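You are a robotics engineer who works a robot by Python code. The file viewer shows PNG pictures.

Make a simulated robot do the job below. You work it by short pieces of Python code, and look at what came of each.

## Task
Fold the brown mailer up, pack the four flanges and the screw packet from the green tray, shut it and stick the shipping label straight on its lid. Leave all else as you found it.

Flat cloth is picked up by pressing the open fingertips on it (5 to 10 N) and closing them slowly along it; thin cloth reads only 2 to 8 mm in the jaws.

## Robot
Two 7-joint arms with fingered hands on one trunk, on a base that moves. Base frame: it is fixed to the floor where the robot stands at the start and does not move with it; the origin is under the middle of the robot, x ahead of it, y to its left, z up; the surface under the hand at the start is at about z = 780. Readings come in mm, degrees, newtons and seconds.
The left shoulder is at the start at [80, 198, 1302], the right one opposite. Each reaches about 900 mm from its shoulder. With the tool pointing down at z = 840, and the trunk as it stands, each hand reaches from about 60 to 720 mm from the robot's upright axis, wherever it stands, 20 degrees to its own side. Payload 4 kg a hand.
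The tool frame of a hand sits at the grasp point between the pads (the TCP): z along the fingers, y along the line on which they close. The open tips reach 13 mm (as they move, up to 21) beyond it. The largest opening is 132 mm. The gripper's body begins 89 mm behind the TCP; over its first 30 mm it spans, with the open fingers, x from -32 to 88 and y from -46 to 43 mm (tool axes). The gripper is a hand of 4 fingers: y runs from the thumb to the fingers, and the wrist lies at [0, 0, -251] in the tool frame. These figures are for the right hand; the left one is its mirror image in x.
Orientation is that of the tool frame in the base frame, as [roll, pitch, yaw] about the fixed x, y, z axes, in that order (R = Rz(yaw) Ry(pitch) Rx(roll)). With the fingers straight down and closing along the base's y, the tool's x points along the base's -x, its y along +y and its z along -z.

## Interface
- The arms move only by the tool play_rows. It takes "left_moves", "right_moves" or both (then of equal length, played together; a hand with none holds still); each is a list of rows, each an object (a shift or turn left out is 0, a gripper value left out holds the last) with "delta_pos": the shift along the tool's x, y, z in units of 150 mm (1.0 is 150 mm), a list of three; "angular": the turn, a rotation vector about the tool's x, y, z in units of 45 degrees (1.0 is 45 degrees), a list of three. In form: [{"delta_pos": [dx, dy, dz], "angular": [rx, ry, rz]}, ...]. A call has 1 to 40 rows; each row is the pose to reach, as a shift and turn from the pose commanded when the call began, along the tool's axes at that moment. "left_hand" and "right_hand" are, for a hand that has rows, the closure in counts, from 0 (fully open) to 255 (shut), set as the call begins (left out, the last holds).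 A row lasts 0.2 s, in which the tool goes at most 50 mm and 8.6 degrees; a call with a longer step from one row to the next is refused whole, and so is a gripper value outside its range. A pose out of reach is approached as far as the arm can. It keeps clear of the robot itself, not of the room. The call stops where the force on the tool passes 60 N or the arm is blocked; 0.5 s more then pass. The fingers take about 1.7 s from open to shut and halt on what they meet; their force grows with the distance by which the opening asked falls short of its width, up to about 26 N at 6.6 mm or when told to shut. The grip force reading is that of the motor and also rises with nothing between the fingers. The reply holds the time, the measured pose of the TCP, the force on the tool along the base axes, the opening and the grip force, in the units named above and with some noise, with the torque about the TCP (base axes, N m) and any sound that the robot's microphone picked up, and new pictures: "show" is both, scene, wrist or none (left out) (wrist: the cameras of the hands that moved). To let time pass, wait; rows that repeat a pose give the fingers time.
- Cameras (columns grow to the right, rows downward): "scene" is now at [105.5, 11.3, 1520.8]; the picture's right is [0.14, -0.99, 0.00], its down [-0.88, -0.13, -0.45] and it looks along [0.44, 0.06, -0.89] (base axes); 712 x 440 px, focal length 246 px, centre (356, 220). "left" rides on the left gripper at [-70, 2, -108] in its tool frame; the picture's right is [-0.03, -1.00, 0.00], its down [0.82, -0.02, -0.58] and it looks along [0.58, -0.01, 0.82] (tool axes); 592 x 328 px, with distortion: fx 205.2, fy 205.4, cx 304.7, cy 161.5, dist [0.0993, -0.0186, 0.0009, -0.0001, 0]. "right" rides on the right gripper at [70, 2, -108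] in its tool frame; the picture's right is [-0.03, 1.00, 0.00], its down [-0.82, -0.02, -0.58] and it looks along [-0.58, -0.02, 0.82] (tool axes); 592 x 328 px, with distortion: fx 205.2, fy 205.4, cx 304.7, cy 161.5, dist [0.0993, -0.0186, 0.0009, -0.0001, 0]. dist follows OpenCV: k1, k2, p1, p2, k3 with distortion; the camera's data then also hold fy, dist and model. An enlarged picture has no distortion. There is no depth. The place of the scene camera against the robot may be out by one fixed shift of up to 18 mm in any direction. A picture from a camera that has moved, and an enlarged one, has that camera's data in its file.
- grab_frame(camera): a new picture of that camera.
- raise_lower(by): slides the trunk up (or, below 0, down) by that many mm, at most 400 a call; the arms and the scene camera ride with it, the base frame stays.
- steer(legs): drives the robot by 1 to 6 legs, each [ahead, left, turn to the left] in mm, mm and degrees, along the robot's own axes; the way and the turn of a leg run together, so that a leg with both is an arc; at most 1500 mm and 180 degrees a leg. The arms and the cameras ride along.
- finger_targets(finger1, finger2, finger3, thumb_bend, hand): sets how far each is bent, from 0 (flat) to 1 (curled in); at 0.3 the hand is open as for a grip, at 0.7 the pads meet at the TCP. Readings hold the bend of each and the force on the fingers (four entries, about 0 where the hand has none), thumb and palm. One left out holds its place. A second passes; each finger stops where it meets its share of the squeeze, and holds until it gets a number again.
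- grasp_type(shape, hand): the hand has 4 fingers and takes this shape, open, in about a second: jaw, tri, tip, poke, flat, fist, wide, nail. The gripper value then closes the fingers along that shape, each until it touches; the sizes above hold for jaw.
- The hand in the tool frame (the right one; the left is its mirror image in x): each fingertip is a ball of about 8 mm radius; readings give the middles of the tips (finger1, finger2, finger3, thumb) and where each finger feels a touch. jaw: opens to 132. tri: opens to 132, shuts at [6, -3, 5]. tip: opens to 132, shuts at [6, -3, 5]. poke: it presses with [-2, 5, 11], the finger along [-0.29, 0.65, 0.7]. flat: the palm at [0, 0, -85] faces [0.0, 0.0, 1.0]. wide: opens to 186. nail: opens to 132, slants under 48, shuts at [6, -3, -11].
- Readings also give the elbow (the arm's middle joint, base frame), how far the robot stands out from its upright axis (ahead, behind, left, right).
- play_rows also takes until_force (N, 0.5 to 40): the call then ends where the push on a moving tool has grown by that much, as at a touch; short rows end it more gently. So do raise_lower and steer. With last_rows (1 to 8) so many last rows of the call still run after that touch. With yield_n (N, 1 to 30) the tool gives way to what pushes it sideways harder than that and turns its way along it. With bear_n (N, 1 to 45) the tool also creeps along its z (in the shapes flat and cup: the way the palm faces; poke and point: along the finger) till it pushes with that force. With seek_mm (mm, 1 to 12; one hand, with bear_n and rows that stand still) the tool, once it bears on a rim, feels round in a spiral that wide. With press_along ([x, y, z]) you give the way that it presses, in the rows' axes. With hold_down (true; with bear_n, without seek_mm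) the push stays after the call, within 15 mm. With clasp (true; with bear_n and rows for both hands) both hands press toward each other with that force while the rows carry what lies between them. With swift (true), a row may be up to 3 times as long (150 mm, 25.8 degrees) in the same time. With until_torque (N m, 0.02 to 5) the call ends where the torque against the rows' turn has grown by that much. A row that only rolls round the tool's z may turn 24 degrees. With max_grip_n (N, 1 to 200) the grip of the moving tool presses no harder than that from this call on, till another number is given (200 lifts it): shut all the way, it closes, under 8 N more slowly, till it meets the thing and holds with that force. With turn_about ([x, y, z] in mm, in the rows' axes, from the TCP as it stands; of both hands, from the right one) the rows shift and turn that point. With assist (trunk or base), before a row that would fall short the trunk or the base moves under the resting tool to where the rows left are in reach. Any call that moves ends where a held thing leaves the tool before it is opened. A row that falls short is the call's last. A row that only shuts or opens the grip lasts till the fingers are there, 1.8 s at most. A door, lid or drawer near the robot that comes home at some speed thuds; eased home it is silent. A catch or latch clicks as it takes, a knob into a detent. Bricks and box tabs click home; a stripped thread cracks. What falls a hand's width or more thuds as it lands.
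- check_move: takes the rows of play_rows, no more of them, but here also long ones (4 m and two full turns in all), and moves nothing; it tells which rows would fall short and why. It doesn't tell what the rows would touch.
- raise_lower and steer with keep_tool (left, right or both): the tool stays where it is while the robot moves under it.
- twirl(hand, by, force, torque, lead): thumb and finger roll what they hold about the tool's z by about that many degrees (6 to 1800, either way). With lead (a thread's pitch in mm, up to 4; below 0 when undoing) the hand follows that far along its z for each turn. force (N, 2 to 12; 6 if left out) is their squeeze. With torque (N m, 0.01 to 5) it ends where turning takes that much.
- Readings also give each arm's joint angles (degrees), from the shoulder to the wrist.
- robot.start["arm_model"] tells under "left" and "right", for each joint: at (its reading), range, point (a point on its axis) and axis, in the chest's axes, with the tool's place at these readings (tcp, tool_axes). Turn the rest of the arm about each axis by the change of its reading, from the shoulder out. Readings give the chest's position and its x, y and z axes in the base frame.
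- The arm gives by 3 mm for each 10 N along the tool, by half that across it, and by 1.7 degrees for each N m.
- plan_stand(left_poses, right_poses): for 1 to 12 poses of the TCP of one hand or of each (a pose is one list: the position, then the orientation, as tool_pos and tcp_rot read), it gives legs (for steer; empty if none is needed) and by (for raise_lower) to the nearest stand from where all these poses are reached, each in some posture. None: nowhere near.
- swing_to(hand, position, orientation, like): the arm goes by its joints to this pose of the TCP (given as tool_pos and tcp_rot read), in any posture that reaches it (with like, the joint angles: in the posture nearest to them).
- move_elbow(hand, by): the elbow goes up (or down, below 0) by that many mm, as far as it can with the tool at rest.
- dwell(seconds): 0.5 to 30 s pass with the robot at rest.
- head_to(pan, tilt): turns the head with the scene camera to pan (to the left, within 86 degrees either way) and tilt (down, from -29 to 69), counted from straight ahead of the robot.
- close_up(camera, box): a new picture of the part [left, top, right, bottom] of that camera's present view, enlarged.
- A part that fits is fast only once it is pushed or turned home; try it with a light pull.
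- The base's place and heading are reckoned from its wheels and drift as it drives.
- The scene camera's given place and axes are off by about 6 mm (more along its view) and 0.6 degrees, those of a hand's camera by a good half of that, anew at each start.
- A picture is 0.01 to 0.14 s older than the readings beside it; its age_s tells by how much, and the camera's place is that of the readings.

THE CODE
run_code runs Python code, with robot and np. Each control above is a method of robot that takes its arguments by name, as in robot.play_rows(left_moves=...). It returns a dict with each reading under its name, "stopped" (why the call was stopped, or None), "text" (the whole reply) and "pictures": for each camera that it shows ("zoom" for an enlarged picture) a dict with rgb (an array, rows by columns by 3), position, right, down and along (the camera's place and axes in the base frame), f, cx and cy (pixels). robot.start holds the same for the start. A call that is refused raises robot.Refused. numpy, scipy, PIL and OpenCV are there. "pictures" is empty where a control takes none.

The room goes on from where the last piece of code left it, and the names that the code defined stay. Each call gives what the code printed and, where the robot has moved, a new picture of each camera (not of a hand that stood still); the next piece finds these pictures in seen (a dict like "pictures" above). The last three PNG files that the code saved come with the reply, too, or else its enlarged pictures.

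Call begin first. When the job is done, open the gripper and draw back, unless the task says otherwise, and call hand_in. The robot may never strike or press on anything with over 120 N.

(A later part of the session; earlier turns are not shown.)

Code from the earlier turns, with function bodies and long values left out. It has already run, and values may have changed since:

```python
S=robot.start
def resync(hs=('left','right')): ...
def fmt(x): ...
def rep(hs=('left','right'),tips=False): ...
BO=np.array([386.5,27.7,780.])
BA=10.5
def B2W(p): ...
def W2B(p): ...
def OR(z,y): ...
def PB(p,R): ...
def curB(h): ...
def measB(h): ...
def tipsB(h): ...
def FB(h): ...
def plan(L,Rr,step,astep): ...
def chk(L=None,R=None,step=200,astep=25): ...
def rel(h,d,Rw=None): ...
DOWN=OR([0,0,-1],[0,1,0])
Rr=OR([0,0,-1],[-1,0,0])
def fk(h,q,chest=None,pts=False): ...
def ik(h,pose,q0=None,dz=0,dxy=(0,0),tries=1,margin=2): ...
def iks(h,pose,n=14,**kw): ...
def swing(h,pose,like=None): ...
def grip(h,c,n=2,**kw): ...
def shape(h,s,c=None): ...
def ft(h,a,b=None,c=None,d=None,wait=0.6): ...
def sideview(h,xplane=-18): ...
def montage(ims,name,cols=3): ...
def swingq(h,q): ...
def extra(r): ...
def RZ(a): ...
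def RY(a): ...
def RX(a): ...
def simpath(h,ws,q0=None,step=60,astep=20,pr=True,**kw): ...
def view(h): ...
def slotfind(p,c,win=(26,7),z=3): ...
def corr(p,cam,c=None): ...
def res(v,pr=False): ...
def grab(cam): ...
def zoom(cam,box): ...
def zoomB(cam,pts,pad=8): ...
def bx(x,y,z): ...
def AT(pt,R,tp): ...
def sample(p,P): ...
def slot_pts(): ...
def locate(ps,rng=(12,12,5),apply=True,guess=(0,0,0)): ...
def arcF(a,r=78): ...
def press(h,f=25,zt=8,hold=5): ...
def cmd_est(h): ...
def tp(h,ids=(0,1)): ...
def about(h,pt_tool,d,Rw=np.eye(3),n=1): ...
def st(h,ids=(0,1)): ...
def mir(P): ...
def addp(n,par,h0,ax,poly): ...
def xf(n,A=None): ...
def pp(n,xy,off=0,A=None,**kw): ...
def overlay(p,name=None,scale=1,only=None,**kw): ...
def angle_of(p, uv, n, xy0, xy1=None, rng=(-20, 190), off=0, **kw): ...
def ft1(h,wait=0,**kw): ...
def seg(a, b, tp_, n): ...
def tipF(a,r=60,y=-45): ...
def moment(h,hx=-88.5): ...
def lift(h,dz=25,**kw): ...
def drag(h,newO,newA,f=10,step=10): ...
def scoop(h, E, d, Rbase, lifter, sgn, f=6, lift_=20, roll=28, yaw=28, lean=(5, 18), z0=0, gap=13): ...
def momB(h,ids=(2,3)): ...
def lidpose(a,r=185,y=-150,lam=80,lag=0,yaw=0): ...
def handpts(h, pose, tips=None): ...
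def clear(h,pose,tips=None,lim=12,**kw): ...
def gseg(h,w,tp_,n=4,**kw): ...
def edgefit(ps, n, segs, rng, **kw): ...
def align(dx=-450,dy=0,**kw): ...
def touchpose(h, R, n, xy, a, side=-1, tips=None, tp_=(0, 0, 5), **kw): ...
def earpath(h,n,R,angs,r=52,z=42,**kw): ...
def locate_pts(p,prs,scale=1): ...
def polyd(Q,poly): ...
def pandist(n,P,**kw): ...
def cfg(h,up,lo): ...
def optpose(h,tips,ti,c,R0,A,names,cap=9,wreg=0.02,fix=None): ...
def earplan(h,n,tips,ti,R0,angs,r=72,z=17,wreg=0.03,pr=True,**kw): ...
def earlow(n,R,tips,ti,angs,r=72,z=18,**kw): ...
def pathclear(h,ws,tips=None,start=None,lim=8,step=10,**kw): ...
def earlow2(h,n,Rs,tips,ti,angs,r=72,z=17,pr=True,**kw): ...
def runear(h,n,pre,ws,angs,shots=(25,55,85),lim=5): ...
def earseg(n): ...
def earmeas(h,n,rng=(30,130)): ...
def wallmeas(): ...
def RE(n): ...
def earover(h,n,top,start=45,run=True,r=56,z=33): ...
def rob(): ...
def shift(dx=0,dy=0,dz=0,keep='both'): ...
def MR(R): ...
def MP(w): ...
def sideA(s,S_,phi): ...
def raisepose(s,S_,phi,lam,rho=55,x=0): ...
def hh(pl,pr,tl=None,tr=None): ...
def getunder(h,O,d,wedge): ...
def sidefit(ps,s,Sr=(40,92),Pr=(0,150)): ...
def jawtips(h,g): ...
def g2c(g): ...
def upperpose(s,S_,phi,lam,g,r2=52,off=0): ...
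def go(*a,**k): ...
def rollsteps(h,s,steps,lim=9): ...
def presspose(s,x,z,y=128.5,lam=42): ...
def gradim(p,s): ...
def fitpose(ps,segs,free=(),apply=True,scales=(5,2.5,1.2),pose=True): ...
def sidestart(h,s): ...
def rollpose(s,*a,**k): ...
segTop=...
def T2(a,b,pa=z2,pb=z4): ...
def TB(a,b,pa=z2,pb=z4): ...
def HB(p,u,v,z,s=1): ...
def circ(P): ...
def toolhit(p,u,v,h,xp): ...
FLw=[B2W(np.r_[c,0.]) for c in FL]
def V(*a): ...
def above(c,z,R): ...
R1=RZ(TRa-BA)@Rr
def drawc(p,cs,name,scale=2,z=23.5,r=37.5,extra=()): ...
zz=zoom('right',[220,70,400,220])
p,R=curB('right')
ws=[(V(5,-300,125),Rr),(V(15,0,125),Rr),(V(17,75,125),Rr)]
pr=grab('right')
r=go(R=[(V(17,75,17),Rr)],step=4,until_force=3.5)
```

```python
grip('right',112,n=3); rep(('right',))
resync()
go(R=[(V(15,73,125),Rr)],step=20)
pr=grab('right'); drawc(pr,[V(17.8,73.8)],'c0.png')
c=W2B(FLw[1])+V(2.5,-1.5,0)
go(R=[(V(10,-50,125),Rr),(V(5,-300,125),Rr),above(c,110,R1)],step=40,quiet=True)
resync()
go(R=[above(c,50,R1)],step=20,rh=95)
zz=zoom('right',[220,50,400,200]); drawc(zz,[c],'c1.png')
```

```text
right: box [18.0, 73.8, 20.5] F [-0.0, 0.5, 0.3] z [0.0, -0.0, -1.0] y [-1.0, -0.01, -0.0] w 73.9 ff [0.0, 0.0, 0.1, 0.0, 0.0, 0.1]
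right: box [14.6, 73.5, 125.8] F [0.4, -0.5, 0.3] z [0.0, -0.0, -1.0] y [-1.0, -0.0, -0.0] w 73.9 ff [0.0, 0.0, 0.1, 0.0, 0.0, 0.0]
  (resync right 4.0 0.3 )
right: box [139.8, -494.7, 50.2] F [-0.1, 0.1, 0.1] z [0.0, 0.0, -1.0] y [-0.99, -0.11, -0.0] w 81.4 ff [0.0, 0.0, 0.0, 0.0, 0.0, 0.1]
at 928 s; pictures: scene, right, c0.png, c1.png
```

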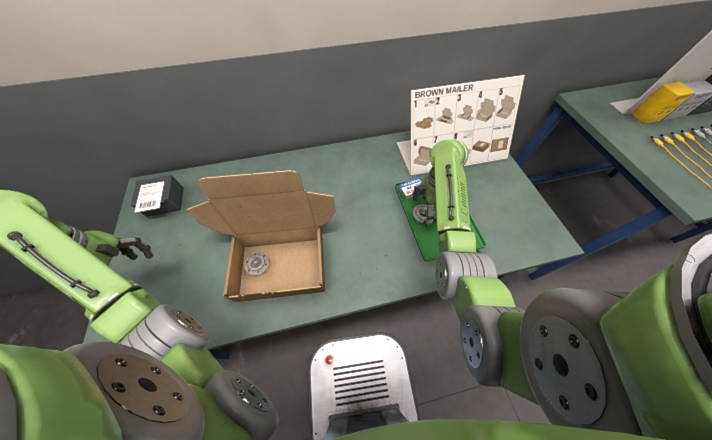

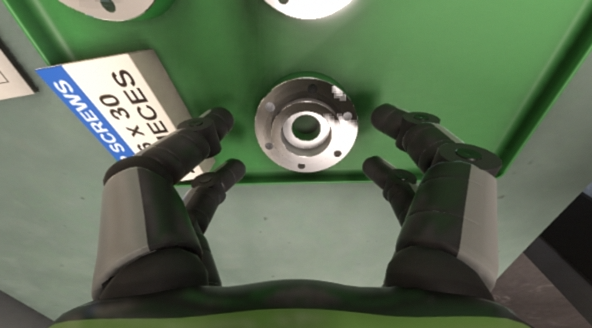

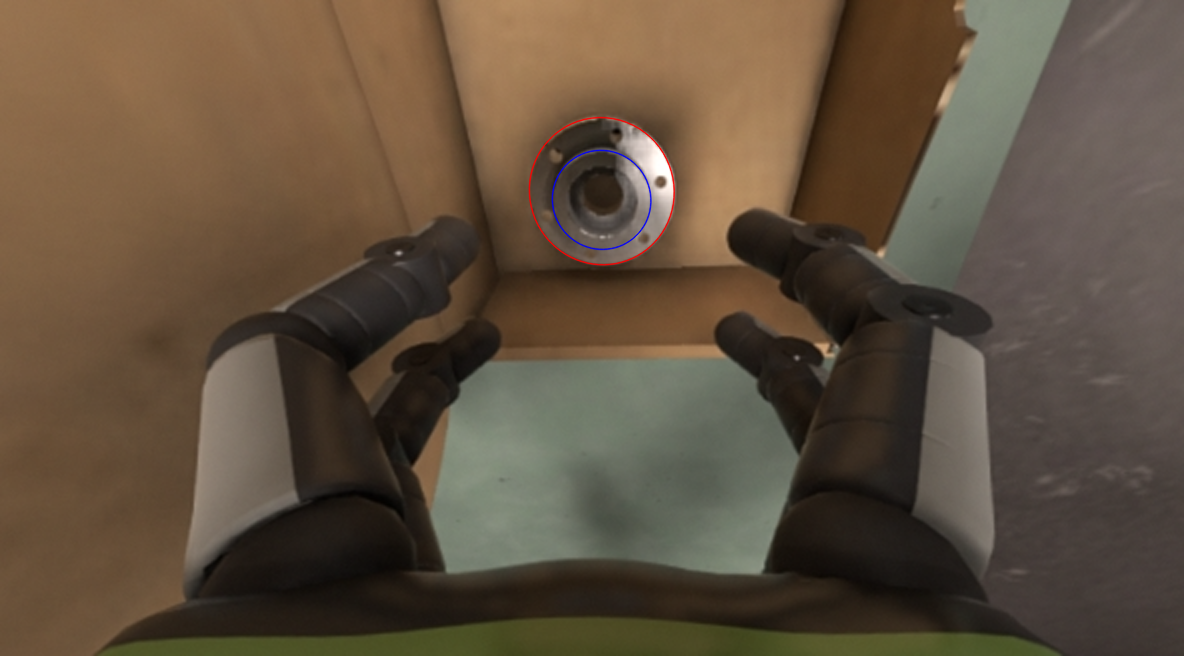

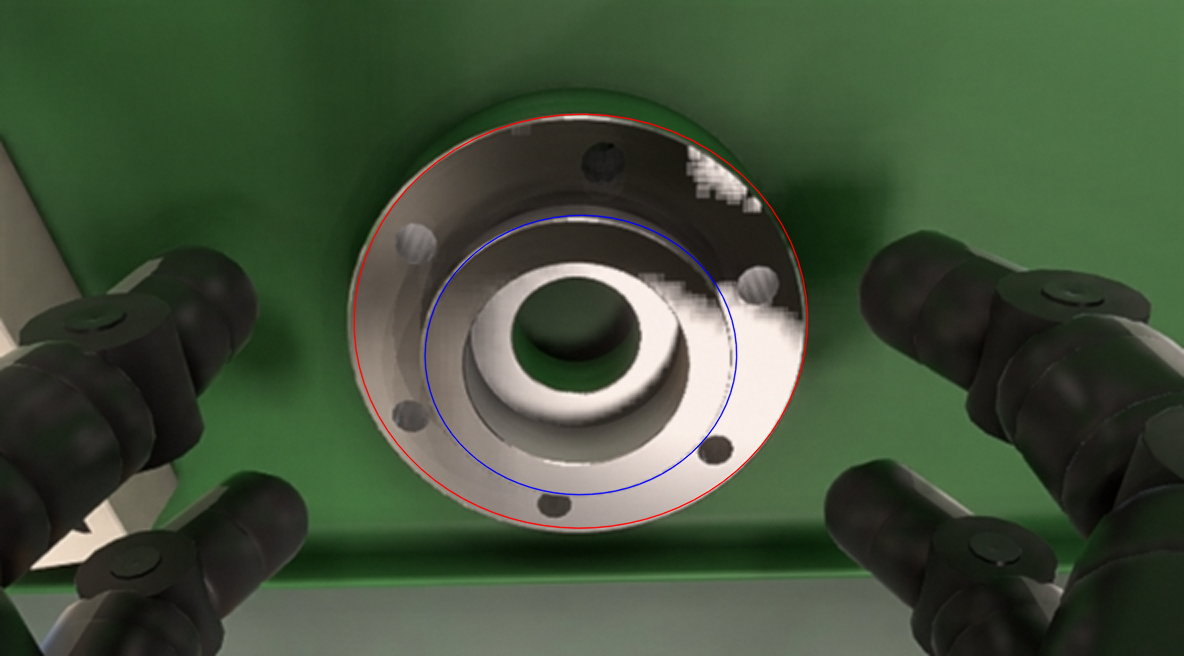

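```python
def pickf(c,R):
    resync()
    go(R=[above(c,42,R)],quiet=True)
    r=go(R=[above(c,22,R)],step=8,until_force=4,quiet=True)
    assert not r['stopped'], r['stopped']
    grip('right',255,n=4)
    go(R=[rel('right',V(0,0,25))],step=6,hold=3)
    print('load',S.get('right_mean force'))
    assert 52<S['right_grip_width']<66 and S['right_mean force'][2]<-1.2
    p,R=curB('right'); go(R=[(V(p[0],p[1],125),R)],step=20,quiet=True)
def placef(xy,R,via=()):
    go(R=list(via)+[above(xy,125,R)],step=30,quiet=True)
    resync(); go(R=[above(xy,100,R)],step=15,quiet=True)
    resync(); go(R=[above(xy,52,R)],step=15,quiet=True)
    resync(); r=go(R=[above(xy,16,R)],step=5,until_force=3.5)
    return r
pickf(c+V(0.5,0,0),R1)
r=placef(V(17,-3.5),Rr,via=[(V(20,-380,125),Rr),(V(10,-250,125),Rr)])
```

```text
right: box [136.4, -494.0, 45.9] F [-1.0, -0.3, -1.7] z [0.0, -0.0, -1.0] y [-0.99, -0.12, -0.0] w 59.5 ff [24.5, 24.5, 23.9, 0.1, 25.0, 0.1]
load [-0.23, 0.03, -1.82]
  >> touch row 8 (
right: box [16.6, -4.7, 20.9] F [0.4, -0.0, -1.1] z [0.0, -0.0, -1.0] y [-1.0, 0.0, -0.0] w 59.5 ff [26.1, 25.6, 25.8, 0.1, 26.6, 0.0]
at 945 s; pictures: scene, right
```

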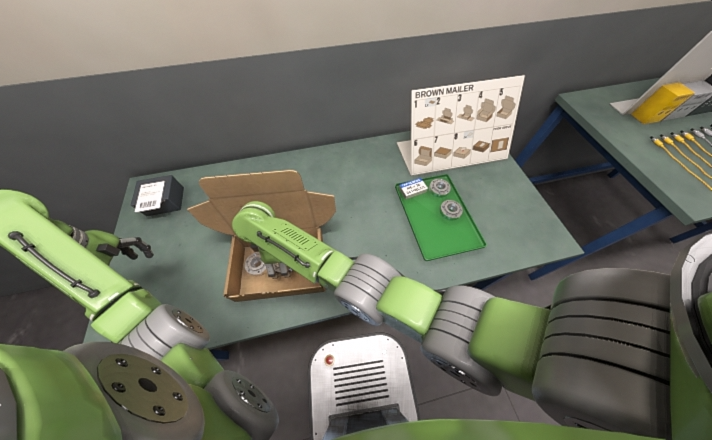

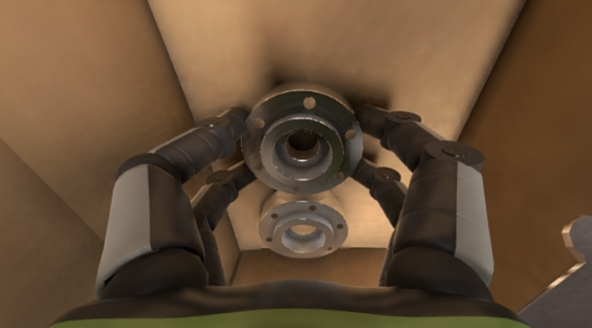

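```python
resync(); go(R=[(V(17,-0.5,20.8),Rr)],step=2,hold=1)
grip('right',112,n=3); resync()
go(R=[(V(15,-1,125),Rr)],step=20,quiet=True)
pr=grab('right'); drawc(pr,[V(17.8,73.8),V(17,-1)],'c0.png')
c=W2B(FLw[2])+V(2.5,-1.5,0)
go(R=[(V(5,-300,125),Rr),above(c,110,R1)],step=40,quiet=True)
resync()
go(R=[above(c,50,R1)],step=20,rh=100)
zz=zoom('right',[220,50,400,200]); drawc(zz,[c],'c1.png')
```

```text
right: box [15.8, -1.0, 19.2] F [0.1, -0.4, -0.5] z [0.0, -0.0, -1.0] y [-1.0, 0.0, -0.0] w 59.5 ff [26.3, 25.7, 25.7, 0.0, 26.7, 0.0]
right: box [145.3, -599.3, 52.5] F [0.0, 0.4, 0.8] z [-0.0, 0.0, -1.0] y [-0.99, -0.12, 0.0] w 79.1 ff [0.1, 0.1, 0.0, 0.0, 0.0, 0.1]
at 956 s; pictures: scene, right, c0.png, c1.png
```

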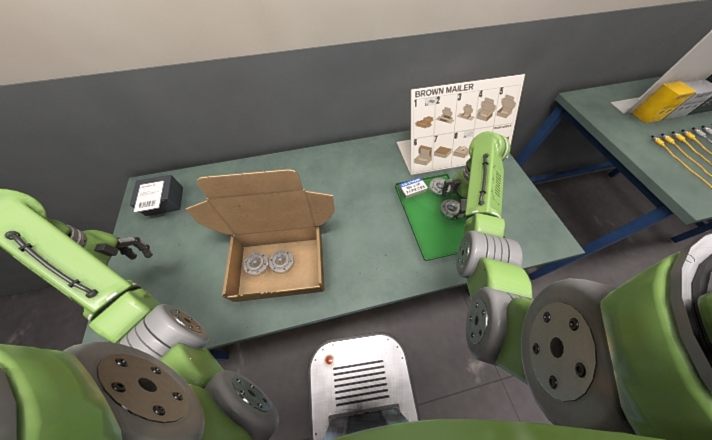

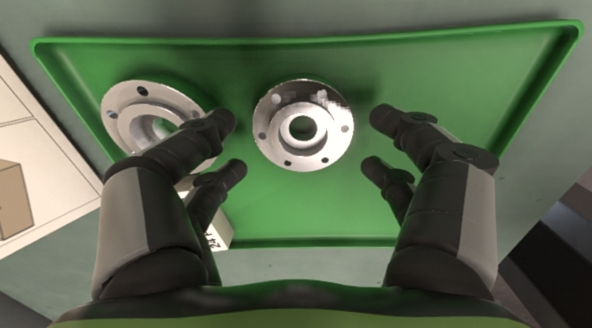

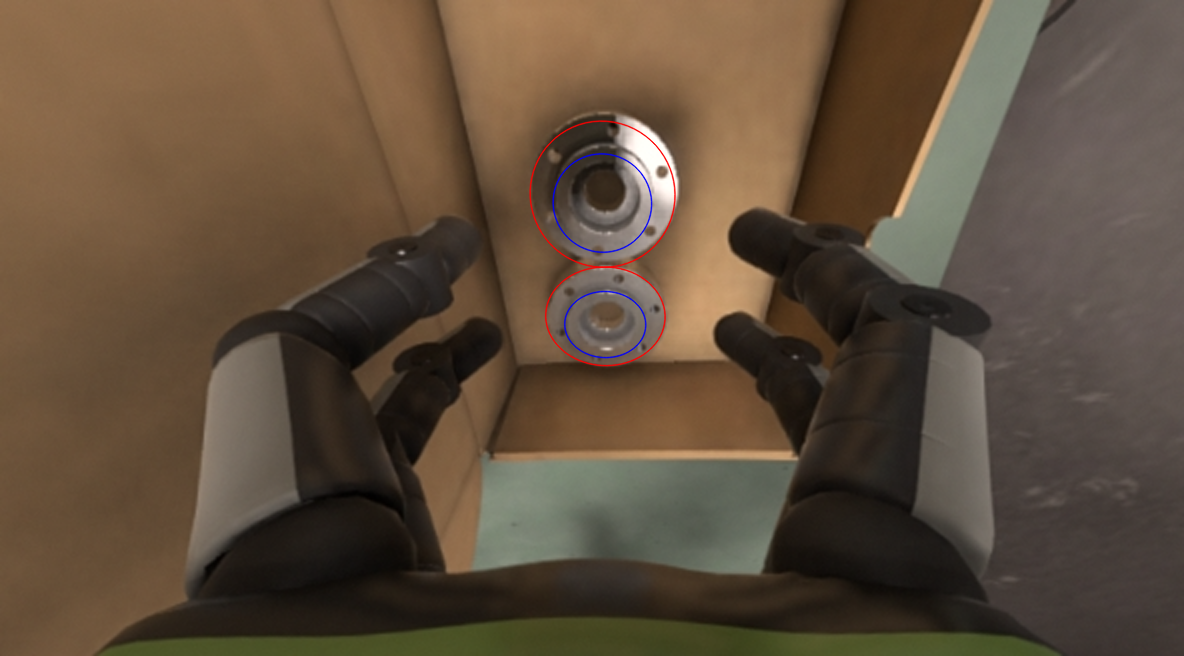

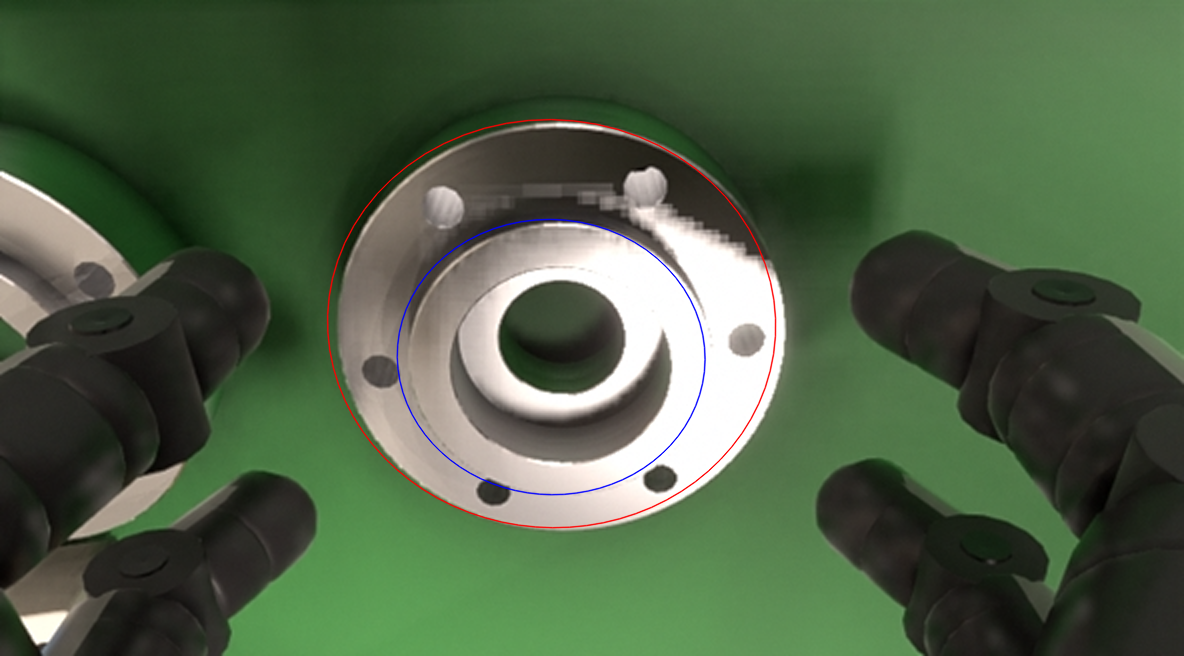

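```python
pickf(c+V(-1.7,0.4,0),R1)
r=placef(V(16,-82),Rr,via=[(V(20,-400,125),Rr),(V(10,-250,125),Rr)])
```

```text
right: box [143.5, -598.4, 46.2] F [0.5, 0.0, -2.1] z [0.0, 0.0, -1.0] y [-0.99, -0.12, -0.01] w 58.8 ff [23.9, 24.4, 23.3, 0.0, 23.7, 0.1]
load [-0.59, 0.11, -1.55]
  >> touch row 8 (
right: box [16.5, -81.6, 18.9] F [0.1, 0.7, -0.8] z [0.0, -0.0, -1.0] y [-1.0, 0.0, -0.0] w 58.5 ff [24.7, 25.1, 26.8, 0.0, 27.0, 0.1]
at 972 s; pictures: scene, right
```

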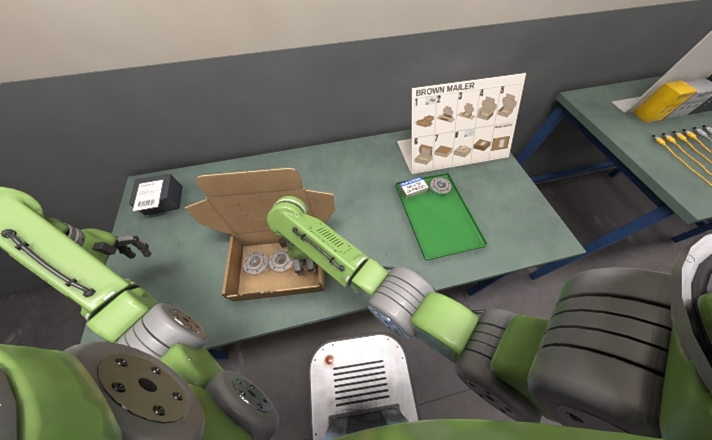

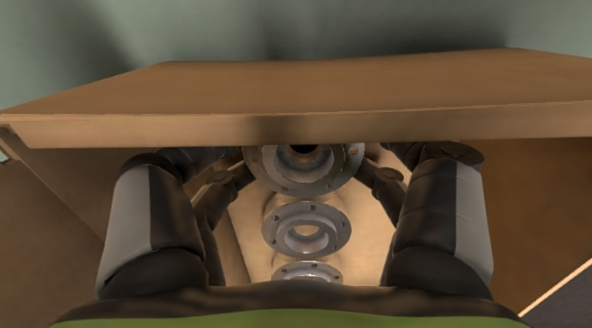

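```python
resync(); go(R=[(V(16.5,-77,20.5),Rr)],step=2,hold=1)
grip('right',112,n=3); resync()
go(R=[(V(14,-77,125),Rr)],step=20,quiet=True)
pr=grab('right'); drawc(pr,[V(17.8,73.8),V(16,-3),V(16.5,-78)],'c0.png')
for g in (16,36):
    hp=handpts('right',(np.zeros(3),np.eye(3)),jawtips('right',g)); P=np.c_[hp[0],hp[1]]
    m=(P[:,0]>10)&(P[:,0]<25)&(P[:,1]>0)&(P[:,2]>-100); print(g,P[m][:,1:3].round(0).tolist())
for y in (-77,-2,74):
    print(clear('right',(V(-37,y,21),Rr),jawtips('right',16)))
```

```text
right: box [16.8, -77.9, 19.5] F [0.1, 0.5, -2.0] z [-0.01, -0.0, -1.0] y [-1.0, -0.0, 0.01] w 58.5 ff [24.9, 25.3, 26.7, 0.1, 26.7, 0.1]
16 [[8.0, 5.0], [14.0, 1.0], [20.0, -4.0], [26.0, -8.0], [30.0, -16.0], [34.0, -24.0], [37.0, -31.0], [41.0, -39.0], [39.0, -50.0], [37.0, -60.0], [34.0, -71.0], [32.0, -81.0]]
36 [[18.0, 5.0], [24.0, 0.0], [29.0, -4.0], [35.0, -9.0], [38.0, -17.0], [40.0, -25.0], [43.0, -33.0], [46.0, -41.0], [43.0, -51.0], [40.0, -62.0], [36.0, -72.0], [33.0, -82.0]]
{'floor': (4, 0), 'F': (6, 7), 'table': 8}
{'floor': (4, 0), 'F': (6, 7), 'table': 8}
{'floor': (4, 0), 'F': (6, 7), 'table': 8}
at 977 s; pictures: scene, right, c0.png
```

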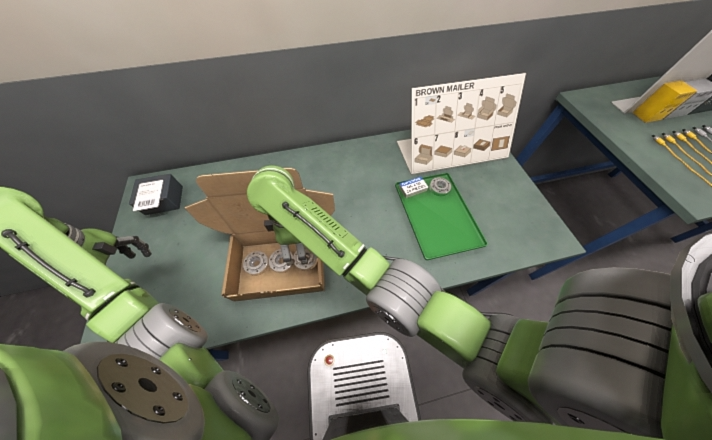

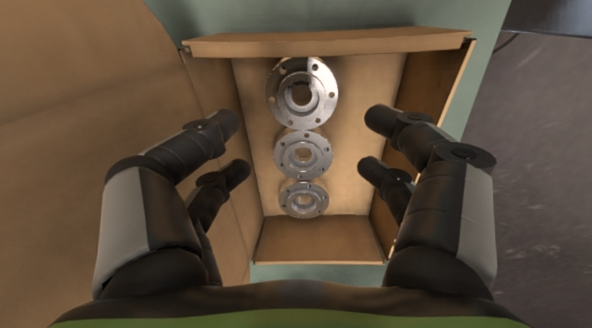

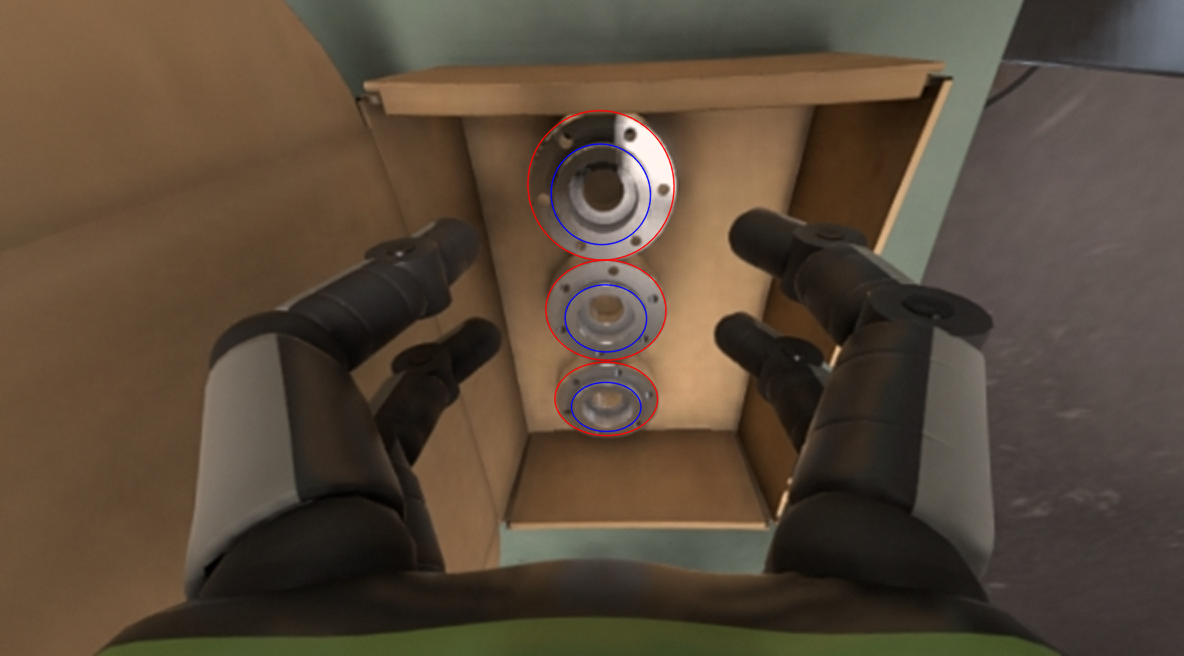

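```python
resync()
ws=[(V(-30,0,125),DOWN),(V(-51,36,110),DOWN)]
chk(R=ws+[(V(-51,36,21),DOWN),(V(-15,36,21),DOWN)])
go(R=ws,rh=g2c(77),quiet=True); resync()
go(R=[(V(-51,35.5,50),DOWN)],step=15,quiet=True); resync()
r=go(R=[(V(-51,35.5,20.5),DOWN)],step=6,until_force=3); print(tipsB('right'))
assert not r['stopped']
r=go(R=[(V(-15.5,35.5,20.5),DOWN)],step=4,until_force=4)
go(R=[rel('right',V(-6,0,0))],quiet=True)
pr=grab('right'); drawc(pr,[V(48,73.8),V(48,-3),V(16.5,-78)],'c0.png')
```

```text
every row is in reach
right fingertips at the last pose, as now bent (base frame): [[320.0, 121.0, 795.0], [356.0, 126.0, 795.0], [367.0, 35.0, 795.0], [331.0, 31.0, 795.0]]
right: box [-49.6, 34.1, 20.0] F [0.1, 0.2, -0.9] z [0.0, 0.01, -1.0] y [-0.0, 1.0, 0.01] w 60.7 ff [0.0, 0.0, 0.0, 0.0, 0.0, 0.0]
[[-67.8  72.2  15.6]
 [-32.3  72.7  15.8]
 [-31.5  -4.3  14.7]
 [-66.9  -3.9  14.4]]
right: box [-14.5, 34.5, 20.0] F [-1.9, 0.5, 1.2] z [0.0, 0.01, -1.0] y [-0.0, 1.0, 0.01] w 60.6 ff [0.0, 0.8, 0.6, 0.1, 0.1, 0.0]
at 987 s; pictures: scene, right, c0.png
```

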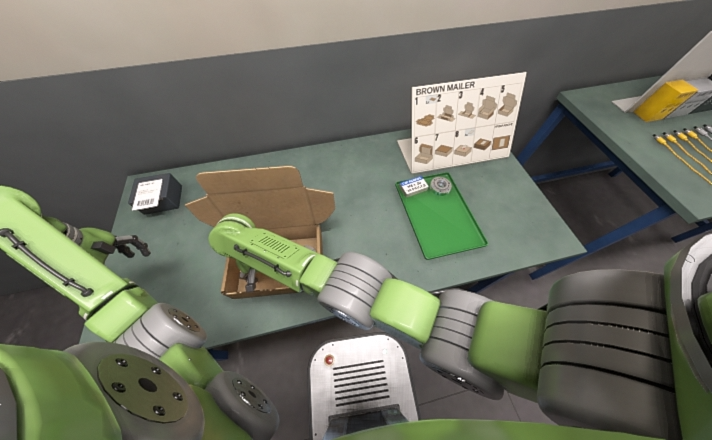

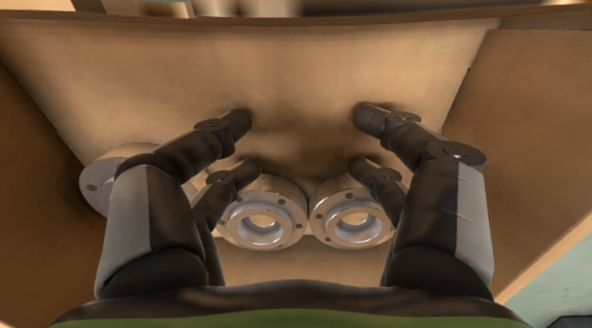

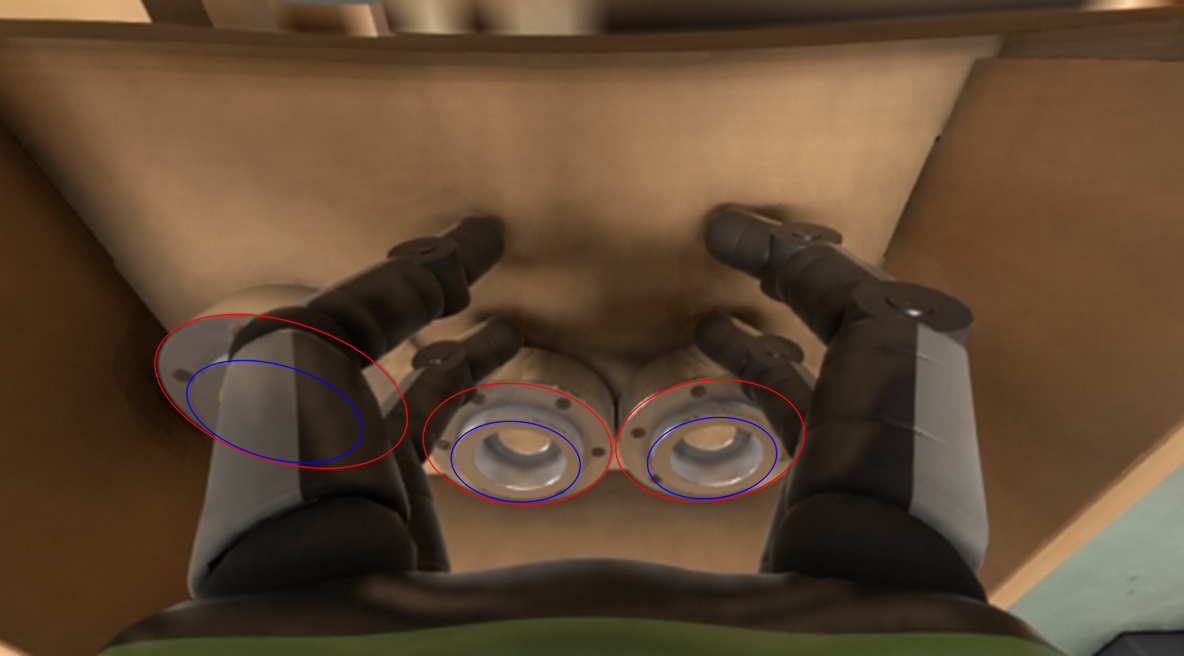

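```python
resync()
go(R=[(V(-52,35,22),DOWN),(V(-52,-41,22),DOWN)],step=12,quiet=True); resync()
go(R=[(V(-50,-41,20.5),DOWN)],quiet=True); print(tipsB('right'))
r=go(R=[(V(-15,-41,20.5),DOWN)],step=4,until_force=4)
go(R=[rel('right',V(-8,0,0))],quiet=True)
go(R=[(V(-25,-35,60),DOWN),(V(-10,0,130),DOWN)],step=20,quiet=True)
go(R=[(V(-10,0,130),DOWN)],rh=40,hold=3,quiet=True)
pr=grab('right'); drawc(pr,[V(48,73.8),V(48,-3),V(48,-78)],'c0.png'); overlay(pr,'ov1.png',2)
```

```text
[[-67.6  -4.   16.2]
 [-32.1  -3.5  16.1]
 [-31.3 -80.4  15.7]
 [-66.8 -80.1  15.7]]
right: box [-14.7, -42.3, 20.0] F [-0.9, 0.9, 0.3] z [-0.01, -0.0, -1.0] y [-0.0, 1.0, -0.0] w 60.7 ff [0.0, 0.0, 0.6, 0.0, 0.1, 0.1]
at 997 s; pictures: scene, right, c0.png, ov1.png
```

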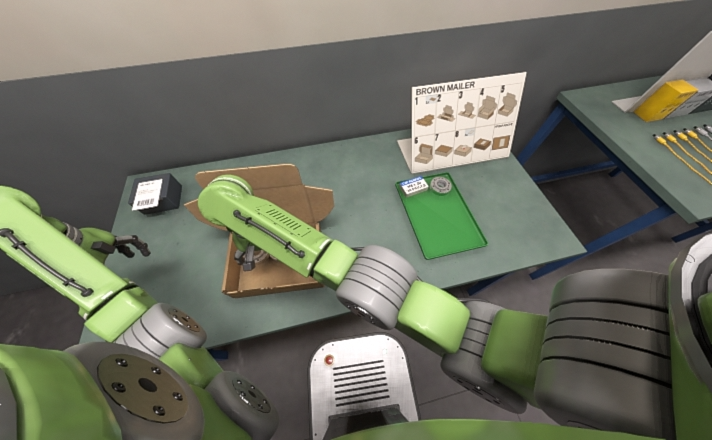

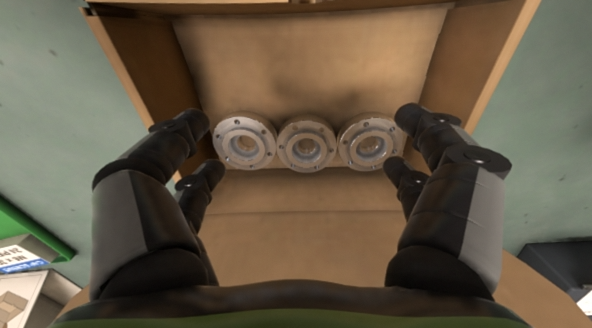

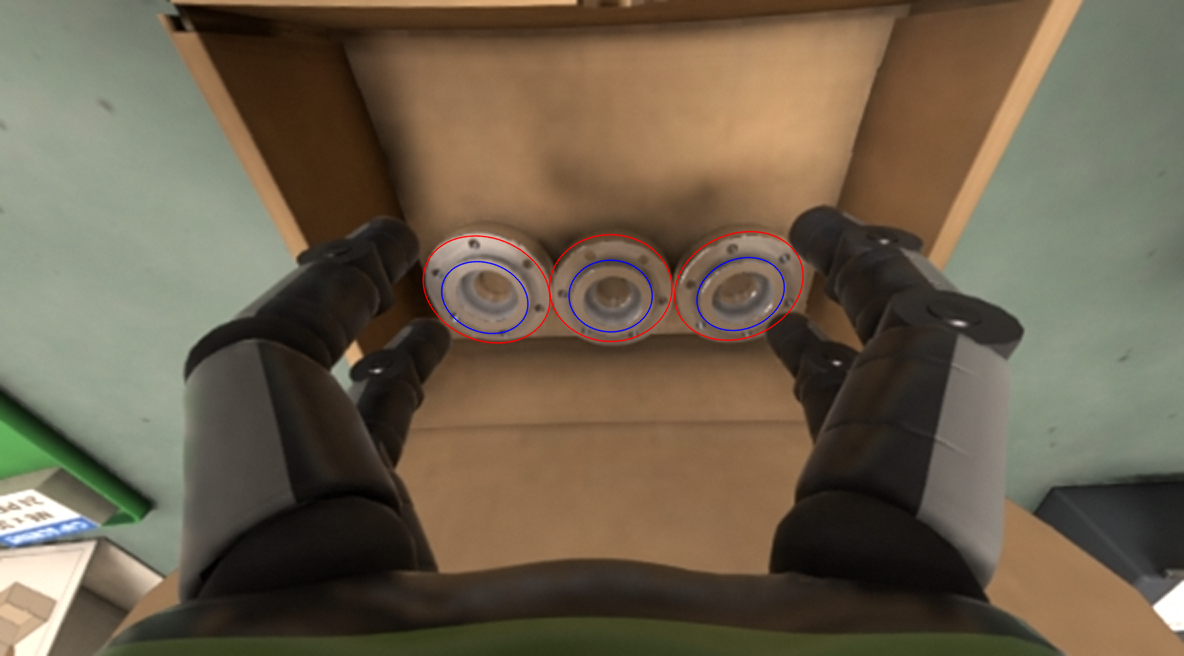

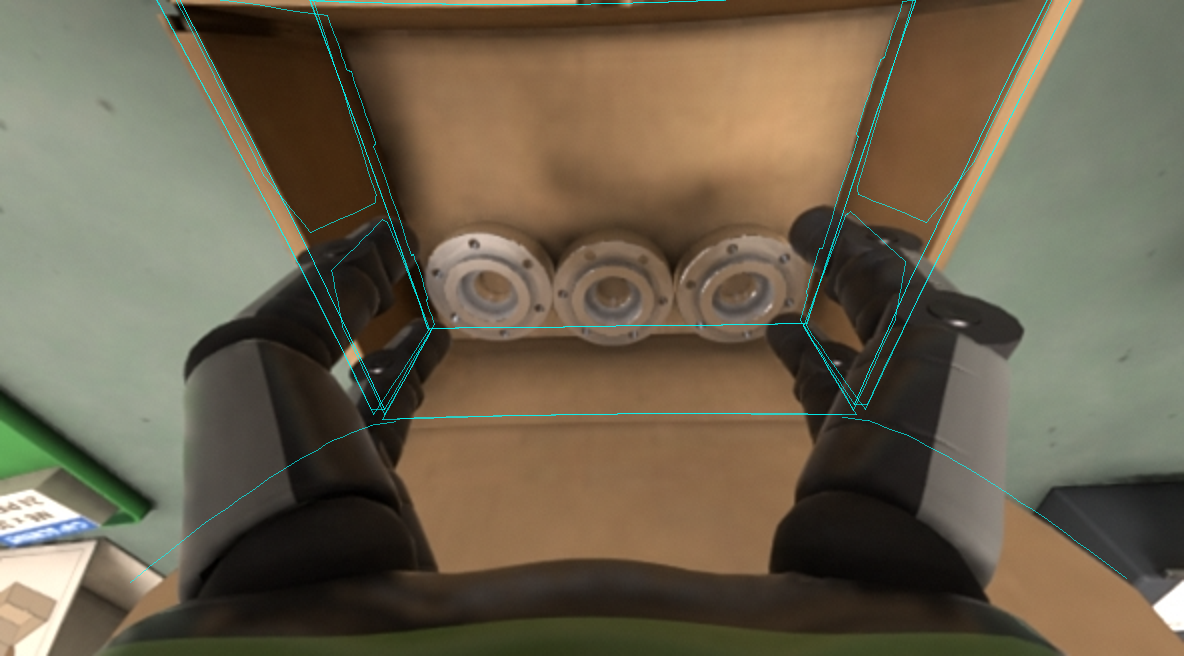

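```python
resync()
go(R=[(V(-10,-150,150),Rr),(V(-10,-200,160),Rr)],rh=0,quiet=True)
pr=grab('right'); ps=grab('scene'); pl=grab('left')
FLin=[B2W(V(48,73.8,0)),B2W(V(49,-2,0)),B2W(V(47,-77,0))]
fitpose([pr,ps,pl],segTop,apply=True,scales=(8,4,2,1.2)); resync()
overlay(pr,'ov1.png',2); overlay(ps,'ov2.png',2)
print([W2B(w).round(1) for w in FLin],BO,BA)
```

```text
fit [10.6  2.3  0.8] {} 34.69
[array([38.4, 71. ,  0. ]), array([38.4, -4.8,  0. ]), array([ 35.3, -79.8,   0. ])] [374.2  48.  780. ] 7.895824354185497
at 1001 s; pictures: scene, right, ov1.png, ov2.png
```

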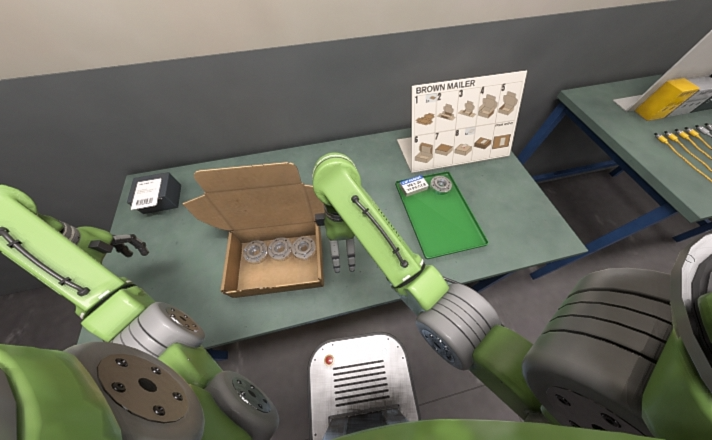

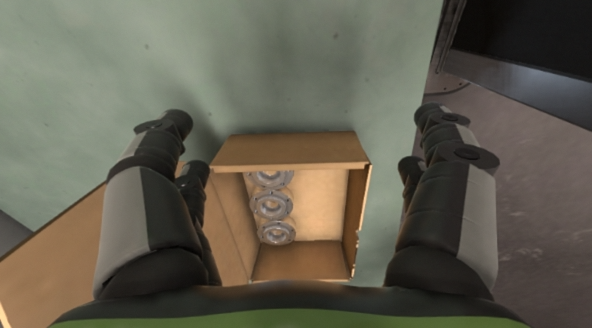

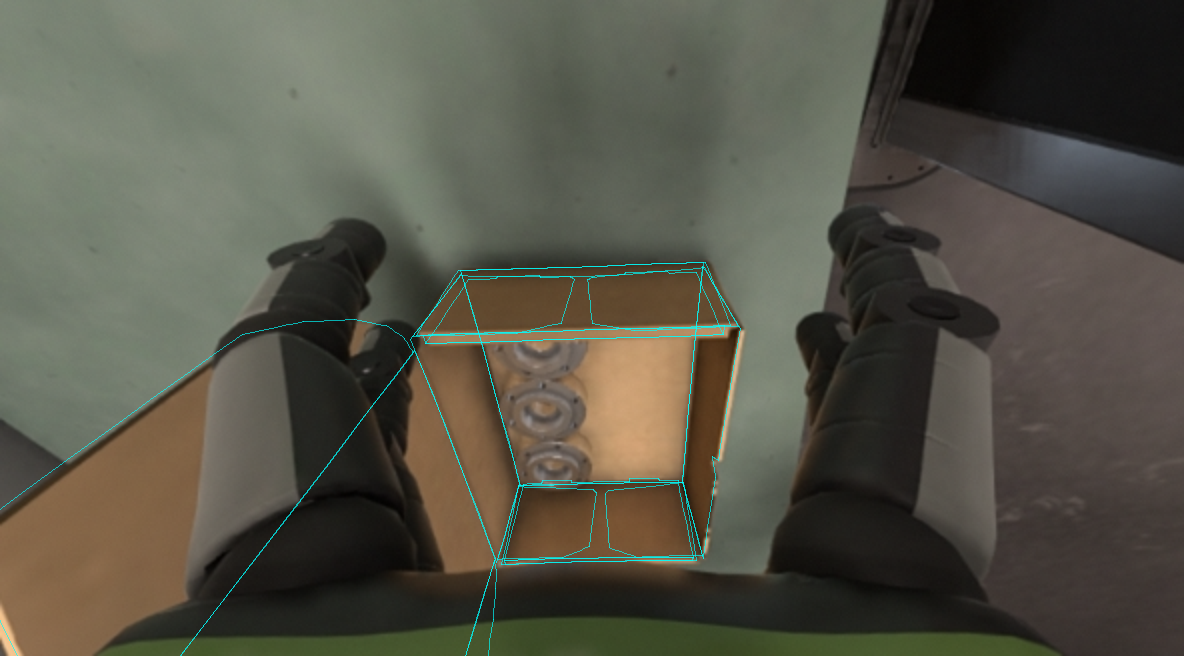

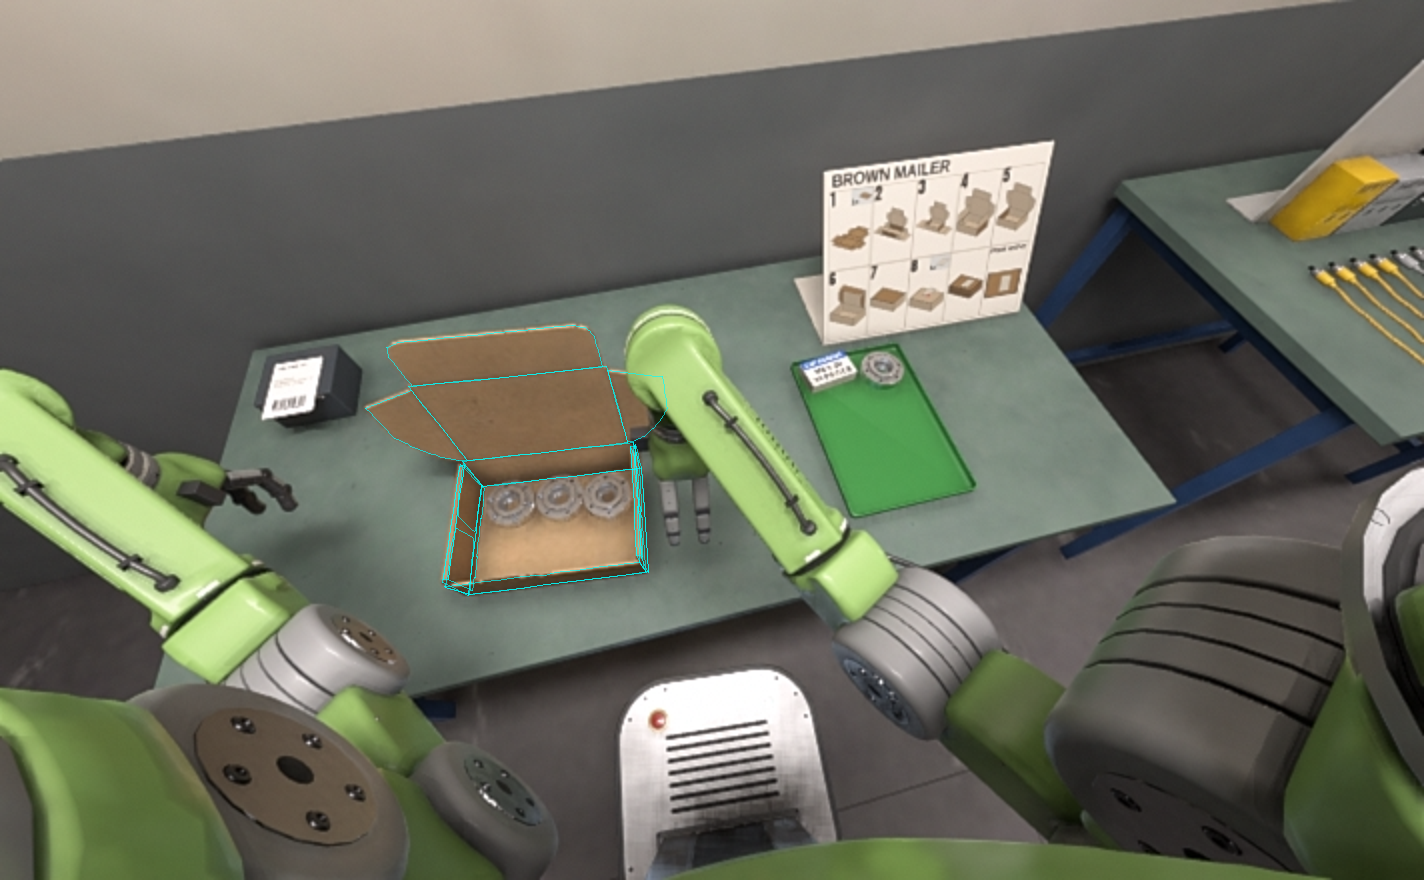

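```python
def nudge(c0,c1,side,yaw,z=15.5):
    c0=V(c0[0],c0[1],z); c1=V(c1[0],c1[1],z); d=(c1-c0)/np.linalg.norm(c1-c0)
    R=RZ(yaw)@DOWN; tp=V(-18,38.5*side,5)
    return AT(c0-49.5*d,R,tp),AT(c1-45.5*d,R,tp),AT(c1-52*d,R,tp)
cs=[W2B(w) for w in FLin]
N=[nudge(cs[0],(48.5,76),1,-15),nudge(cs[1],(48.5,0.3),-1,15),nudge(cs[2],(48,-75.5),-1,3)]
tp77=jawtips('right',77)
for n in N: print(n[0][0].round(0),n[1][0].round(0),clear('right',n[0],tp77),clear('right',n[1],tp77))
def up(w,z): return (V(w[0][0],w[0][1],z),w[1])
go(R=[(V(-20,-100,140),RZ(45)@DOWN),up(N[0][0],120)],rh=g2c(77),quiet=True); resync()
for i,n in enumerate(N):
    go(R=[up(n[0],48)],step=15,quiet=True); resync()
    r=go(R=[n[0]],step=6,until_force=3,quiet=True); assert not r['stopped']
    resync()
    r=go(R=[n[1]],step=3,until_force=3)
    go(R=[n[2],up(n[2],48)],step=10,quiet=True)
go(R=[(V(-20,0,130),DOWN)],step=20,quiet=True)
go(R=[(V(-20,0,130),DOWN)],rh=40,hold=3,quiet=True)
pr=grab('right'); drawc(pr,[V(48.5,76),V(48.5,0.3),V(48,-75.5)],'c0.png'); overlay(pr,'ov1.png',2)
```

```text
[-33.  16.  20.] [-20.  23.  20.] {'floor': (4, 0), 'table': 7} {'floor': (4, 0), 'table': 7}
[-33.   5.  20.] [-19.  12.  20.] {'floor': (4, 0), 'table': 7} {'floor': (4, 0), 'table': 7}
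[-32. -58.  20.] [-15. -53.  20.] {'floor': (4, 0), 'eFR': (4, 43), 'SR': (7, 43), 'TR': (7, 44), 'IR': (1, 43), 'table': 7} {'floor': (4, 0), 'eBR': (12, 31), 'eFR': (10, 43), 'TR': (11, 43), 'IR': (6, 43), 'table': 7}
right: box [-21.0, 23.0, 19.3] F [-1.2, -0.3, 0.5] z [-0.01, 0.0, -1.0] y [0.26, 0.96, 0.0] w 60.0 ff [0.0, 1.1, 0.0, 0.0, 0.1, 0.0]
right: box [-18.1, 12.2, 18.6] F [-1.3, -0.5, -1.0] z [0.0, -0.0, -1.0] y [-0.26, 0.97, -0.0] w 60.5 ff [0.1, 0.0, 0.5, 0.0, 0.1, 0.1]
  >> touch row 4 (
Traceback (most recent call last):
  File "code123", line 13, in <module>
    r=go(R=[n[0]],step=6,until_force=3,quiet=True); assert not r['stopped']
                                                           ^^^^^^^^^^^^^^^^
AssertionError
at 1019 s; pictures: scene, right
```

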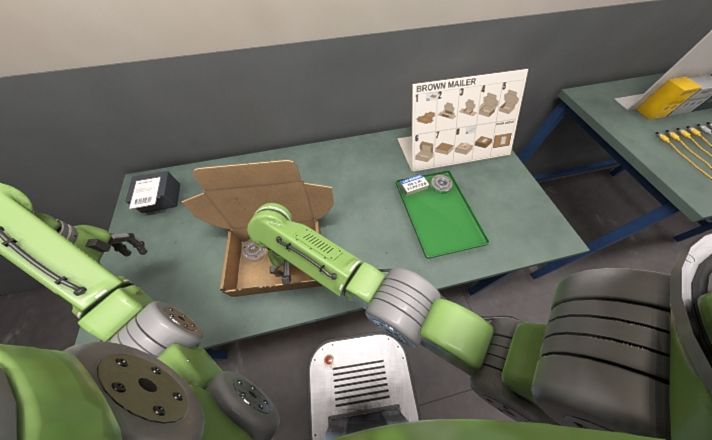

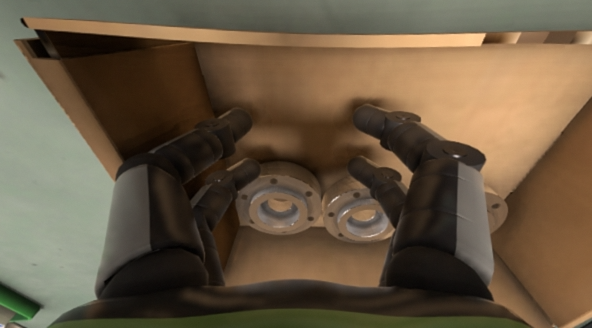

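```python
rep(('right',),tips=True); print(r['text'][:900])
pr=grab('right'); drawc(pr,[V(48.5,76),V(48.5,0.3),cs[2]],'c0.png'); overlay(pr,'ov1.png',2)
```

```text
right: box [-32.3, -57.6, 34.7] F [-0.5, 1.1, -0.4] z [0.0, -0.0, -1.0] y [-0.04, 1.0, -0.0] w 60.6 ff [0.1, 0.0, 0.0, 0.1, 0.8, 0.0]
   tips [[-52.3, -20.5, 29.4], [-15.9, -18.9, 29.6], [-12.4, -94.7, 30.1], [-48.8, -96.0, 30.2]] J [-48.7, -3.1, 67.1, 27.1, 35.7, -110.7, -7.4] elb [-234.6, -291.6, 319.6]
time: 1019.3
left_tool_pos: [286.4, 339.2, 969.7]
left_tcp_rot: [179.7, -0.1, -82.9]
left_ft_force: [-0.8, -0.2, 0.6]
left_wrist_torque: [-0.03, 0.03, -0.02]
left_grip_width: 70.1
left_finger_force: 0.0
left_shape: jaw
left_bend: [0.49, 0.49, 0.49, 0.49]
left_finger forces: [0.1, 0.0, 0.1, 0.0, 0.0, 0.0]
left_fingertips: [[-18.3, 42.7, 4.9], [17.7, 42.6, 5.0], [18.8, -43.4, 6.3], [-19.5, -42.5, 5.4]]
left_joint angles: [46.5, -9.5, 78.1, 48.7, 72.1, -161.6, -156.0]
left_elbow: [122.1, 103.5, 1116.0]
right_tool_pos: [350.1, -13.5, 814.7]
right_tcp_rot: [-179.9, 0.2, -169.6]
right_ft_force: [-0.6, 1.0, -0.4]
right_wrist_torque: [-0.03, -0.02, 0.04]
right_grip_width: 60.6
right_finger_force: 0.1
right_shape: jaw
right_bend: [0.52, 0.52, 0.52, 0.52]
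right_finger forces: [0.1, 0.0, 0.0, 0.1, 0.8, 0.0]
right_fingertips: [[18.4, 37.9, 5.2], [-18.1, 37.9, 5.1], [-18.2, -38.0, 4.7], [18.2, -37.7,
at 1019 s; pictures: c0.png, ov1.png
```

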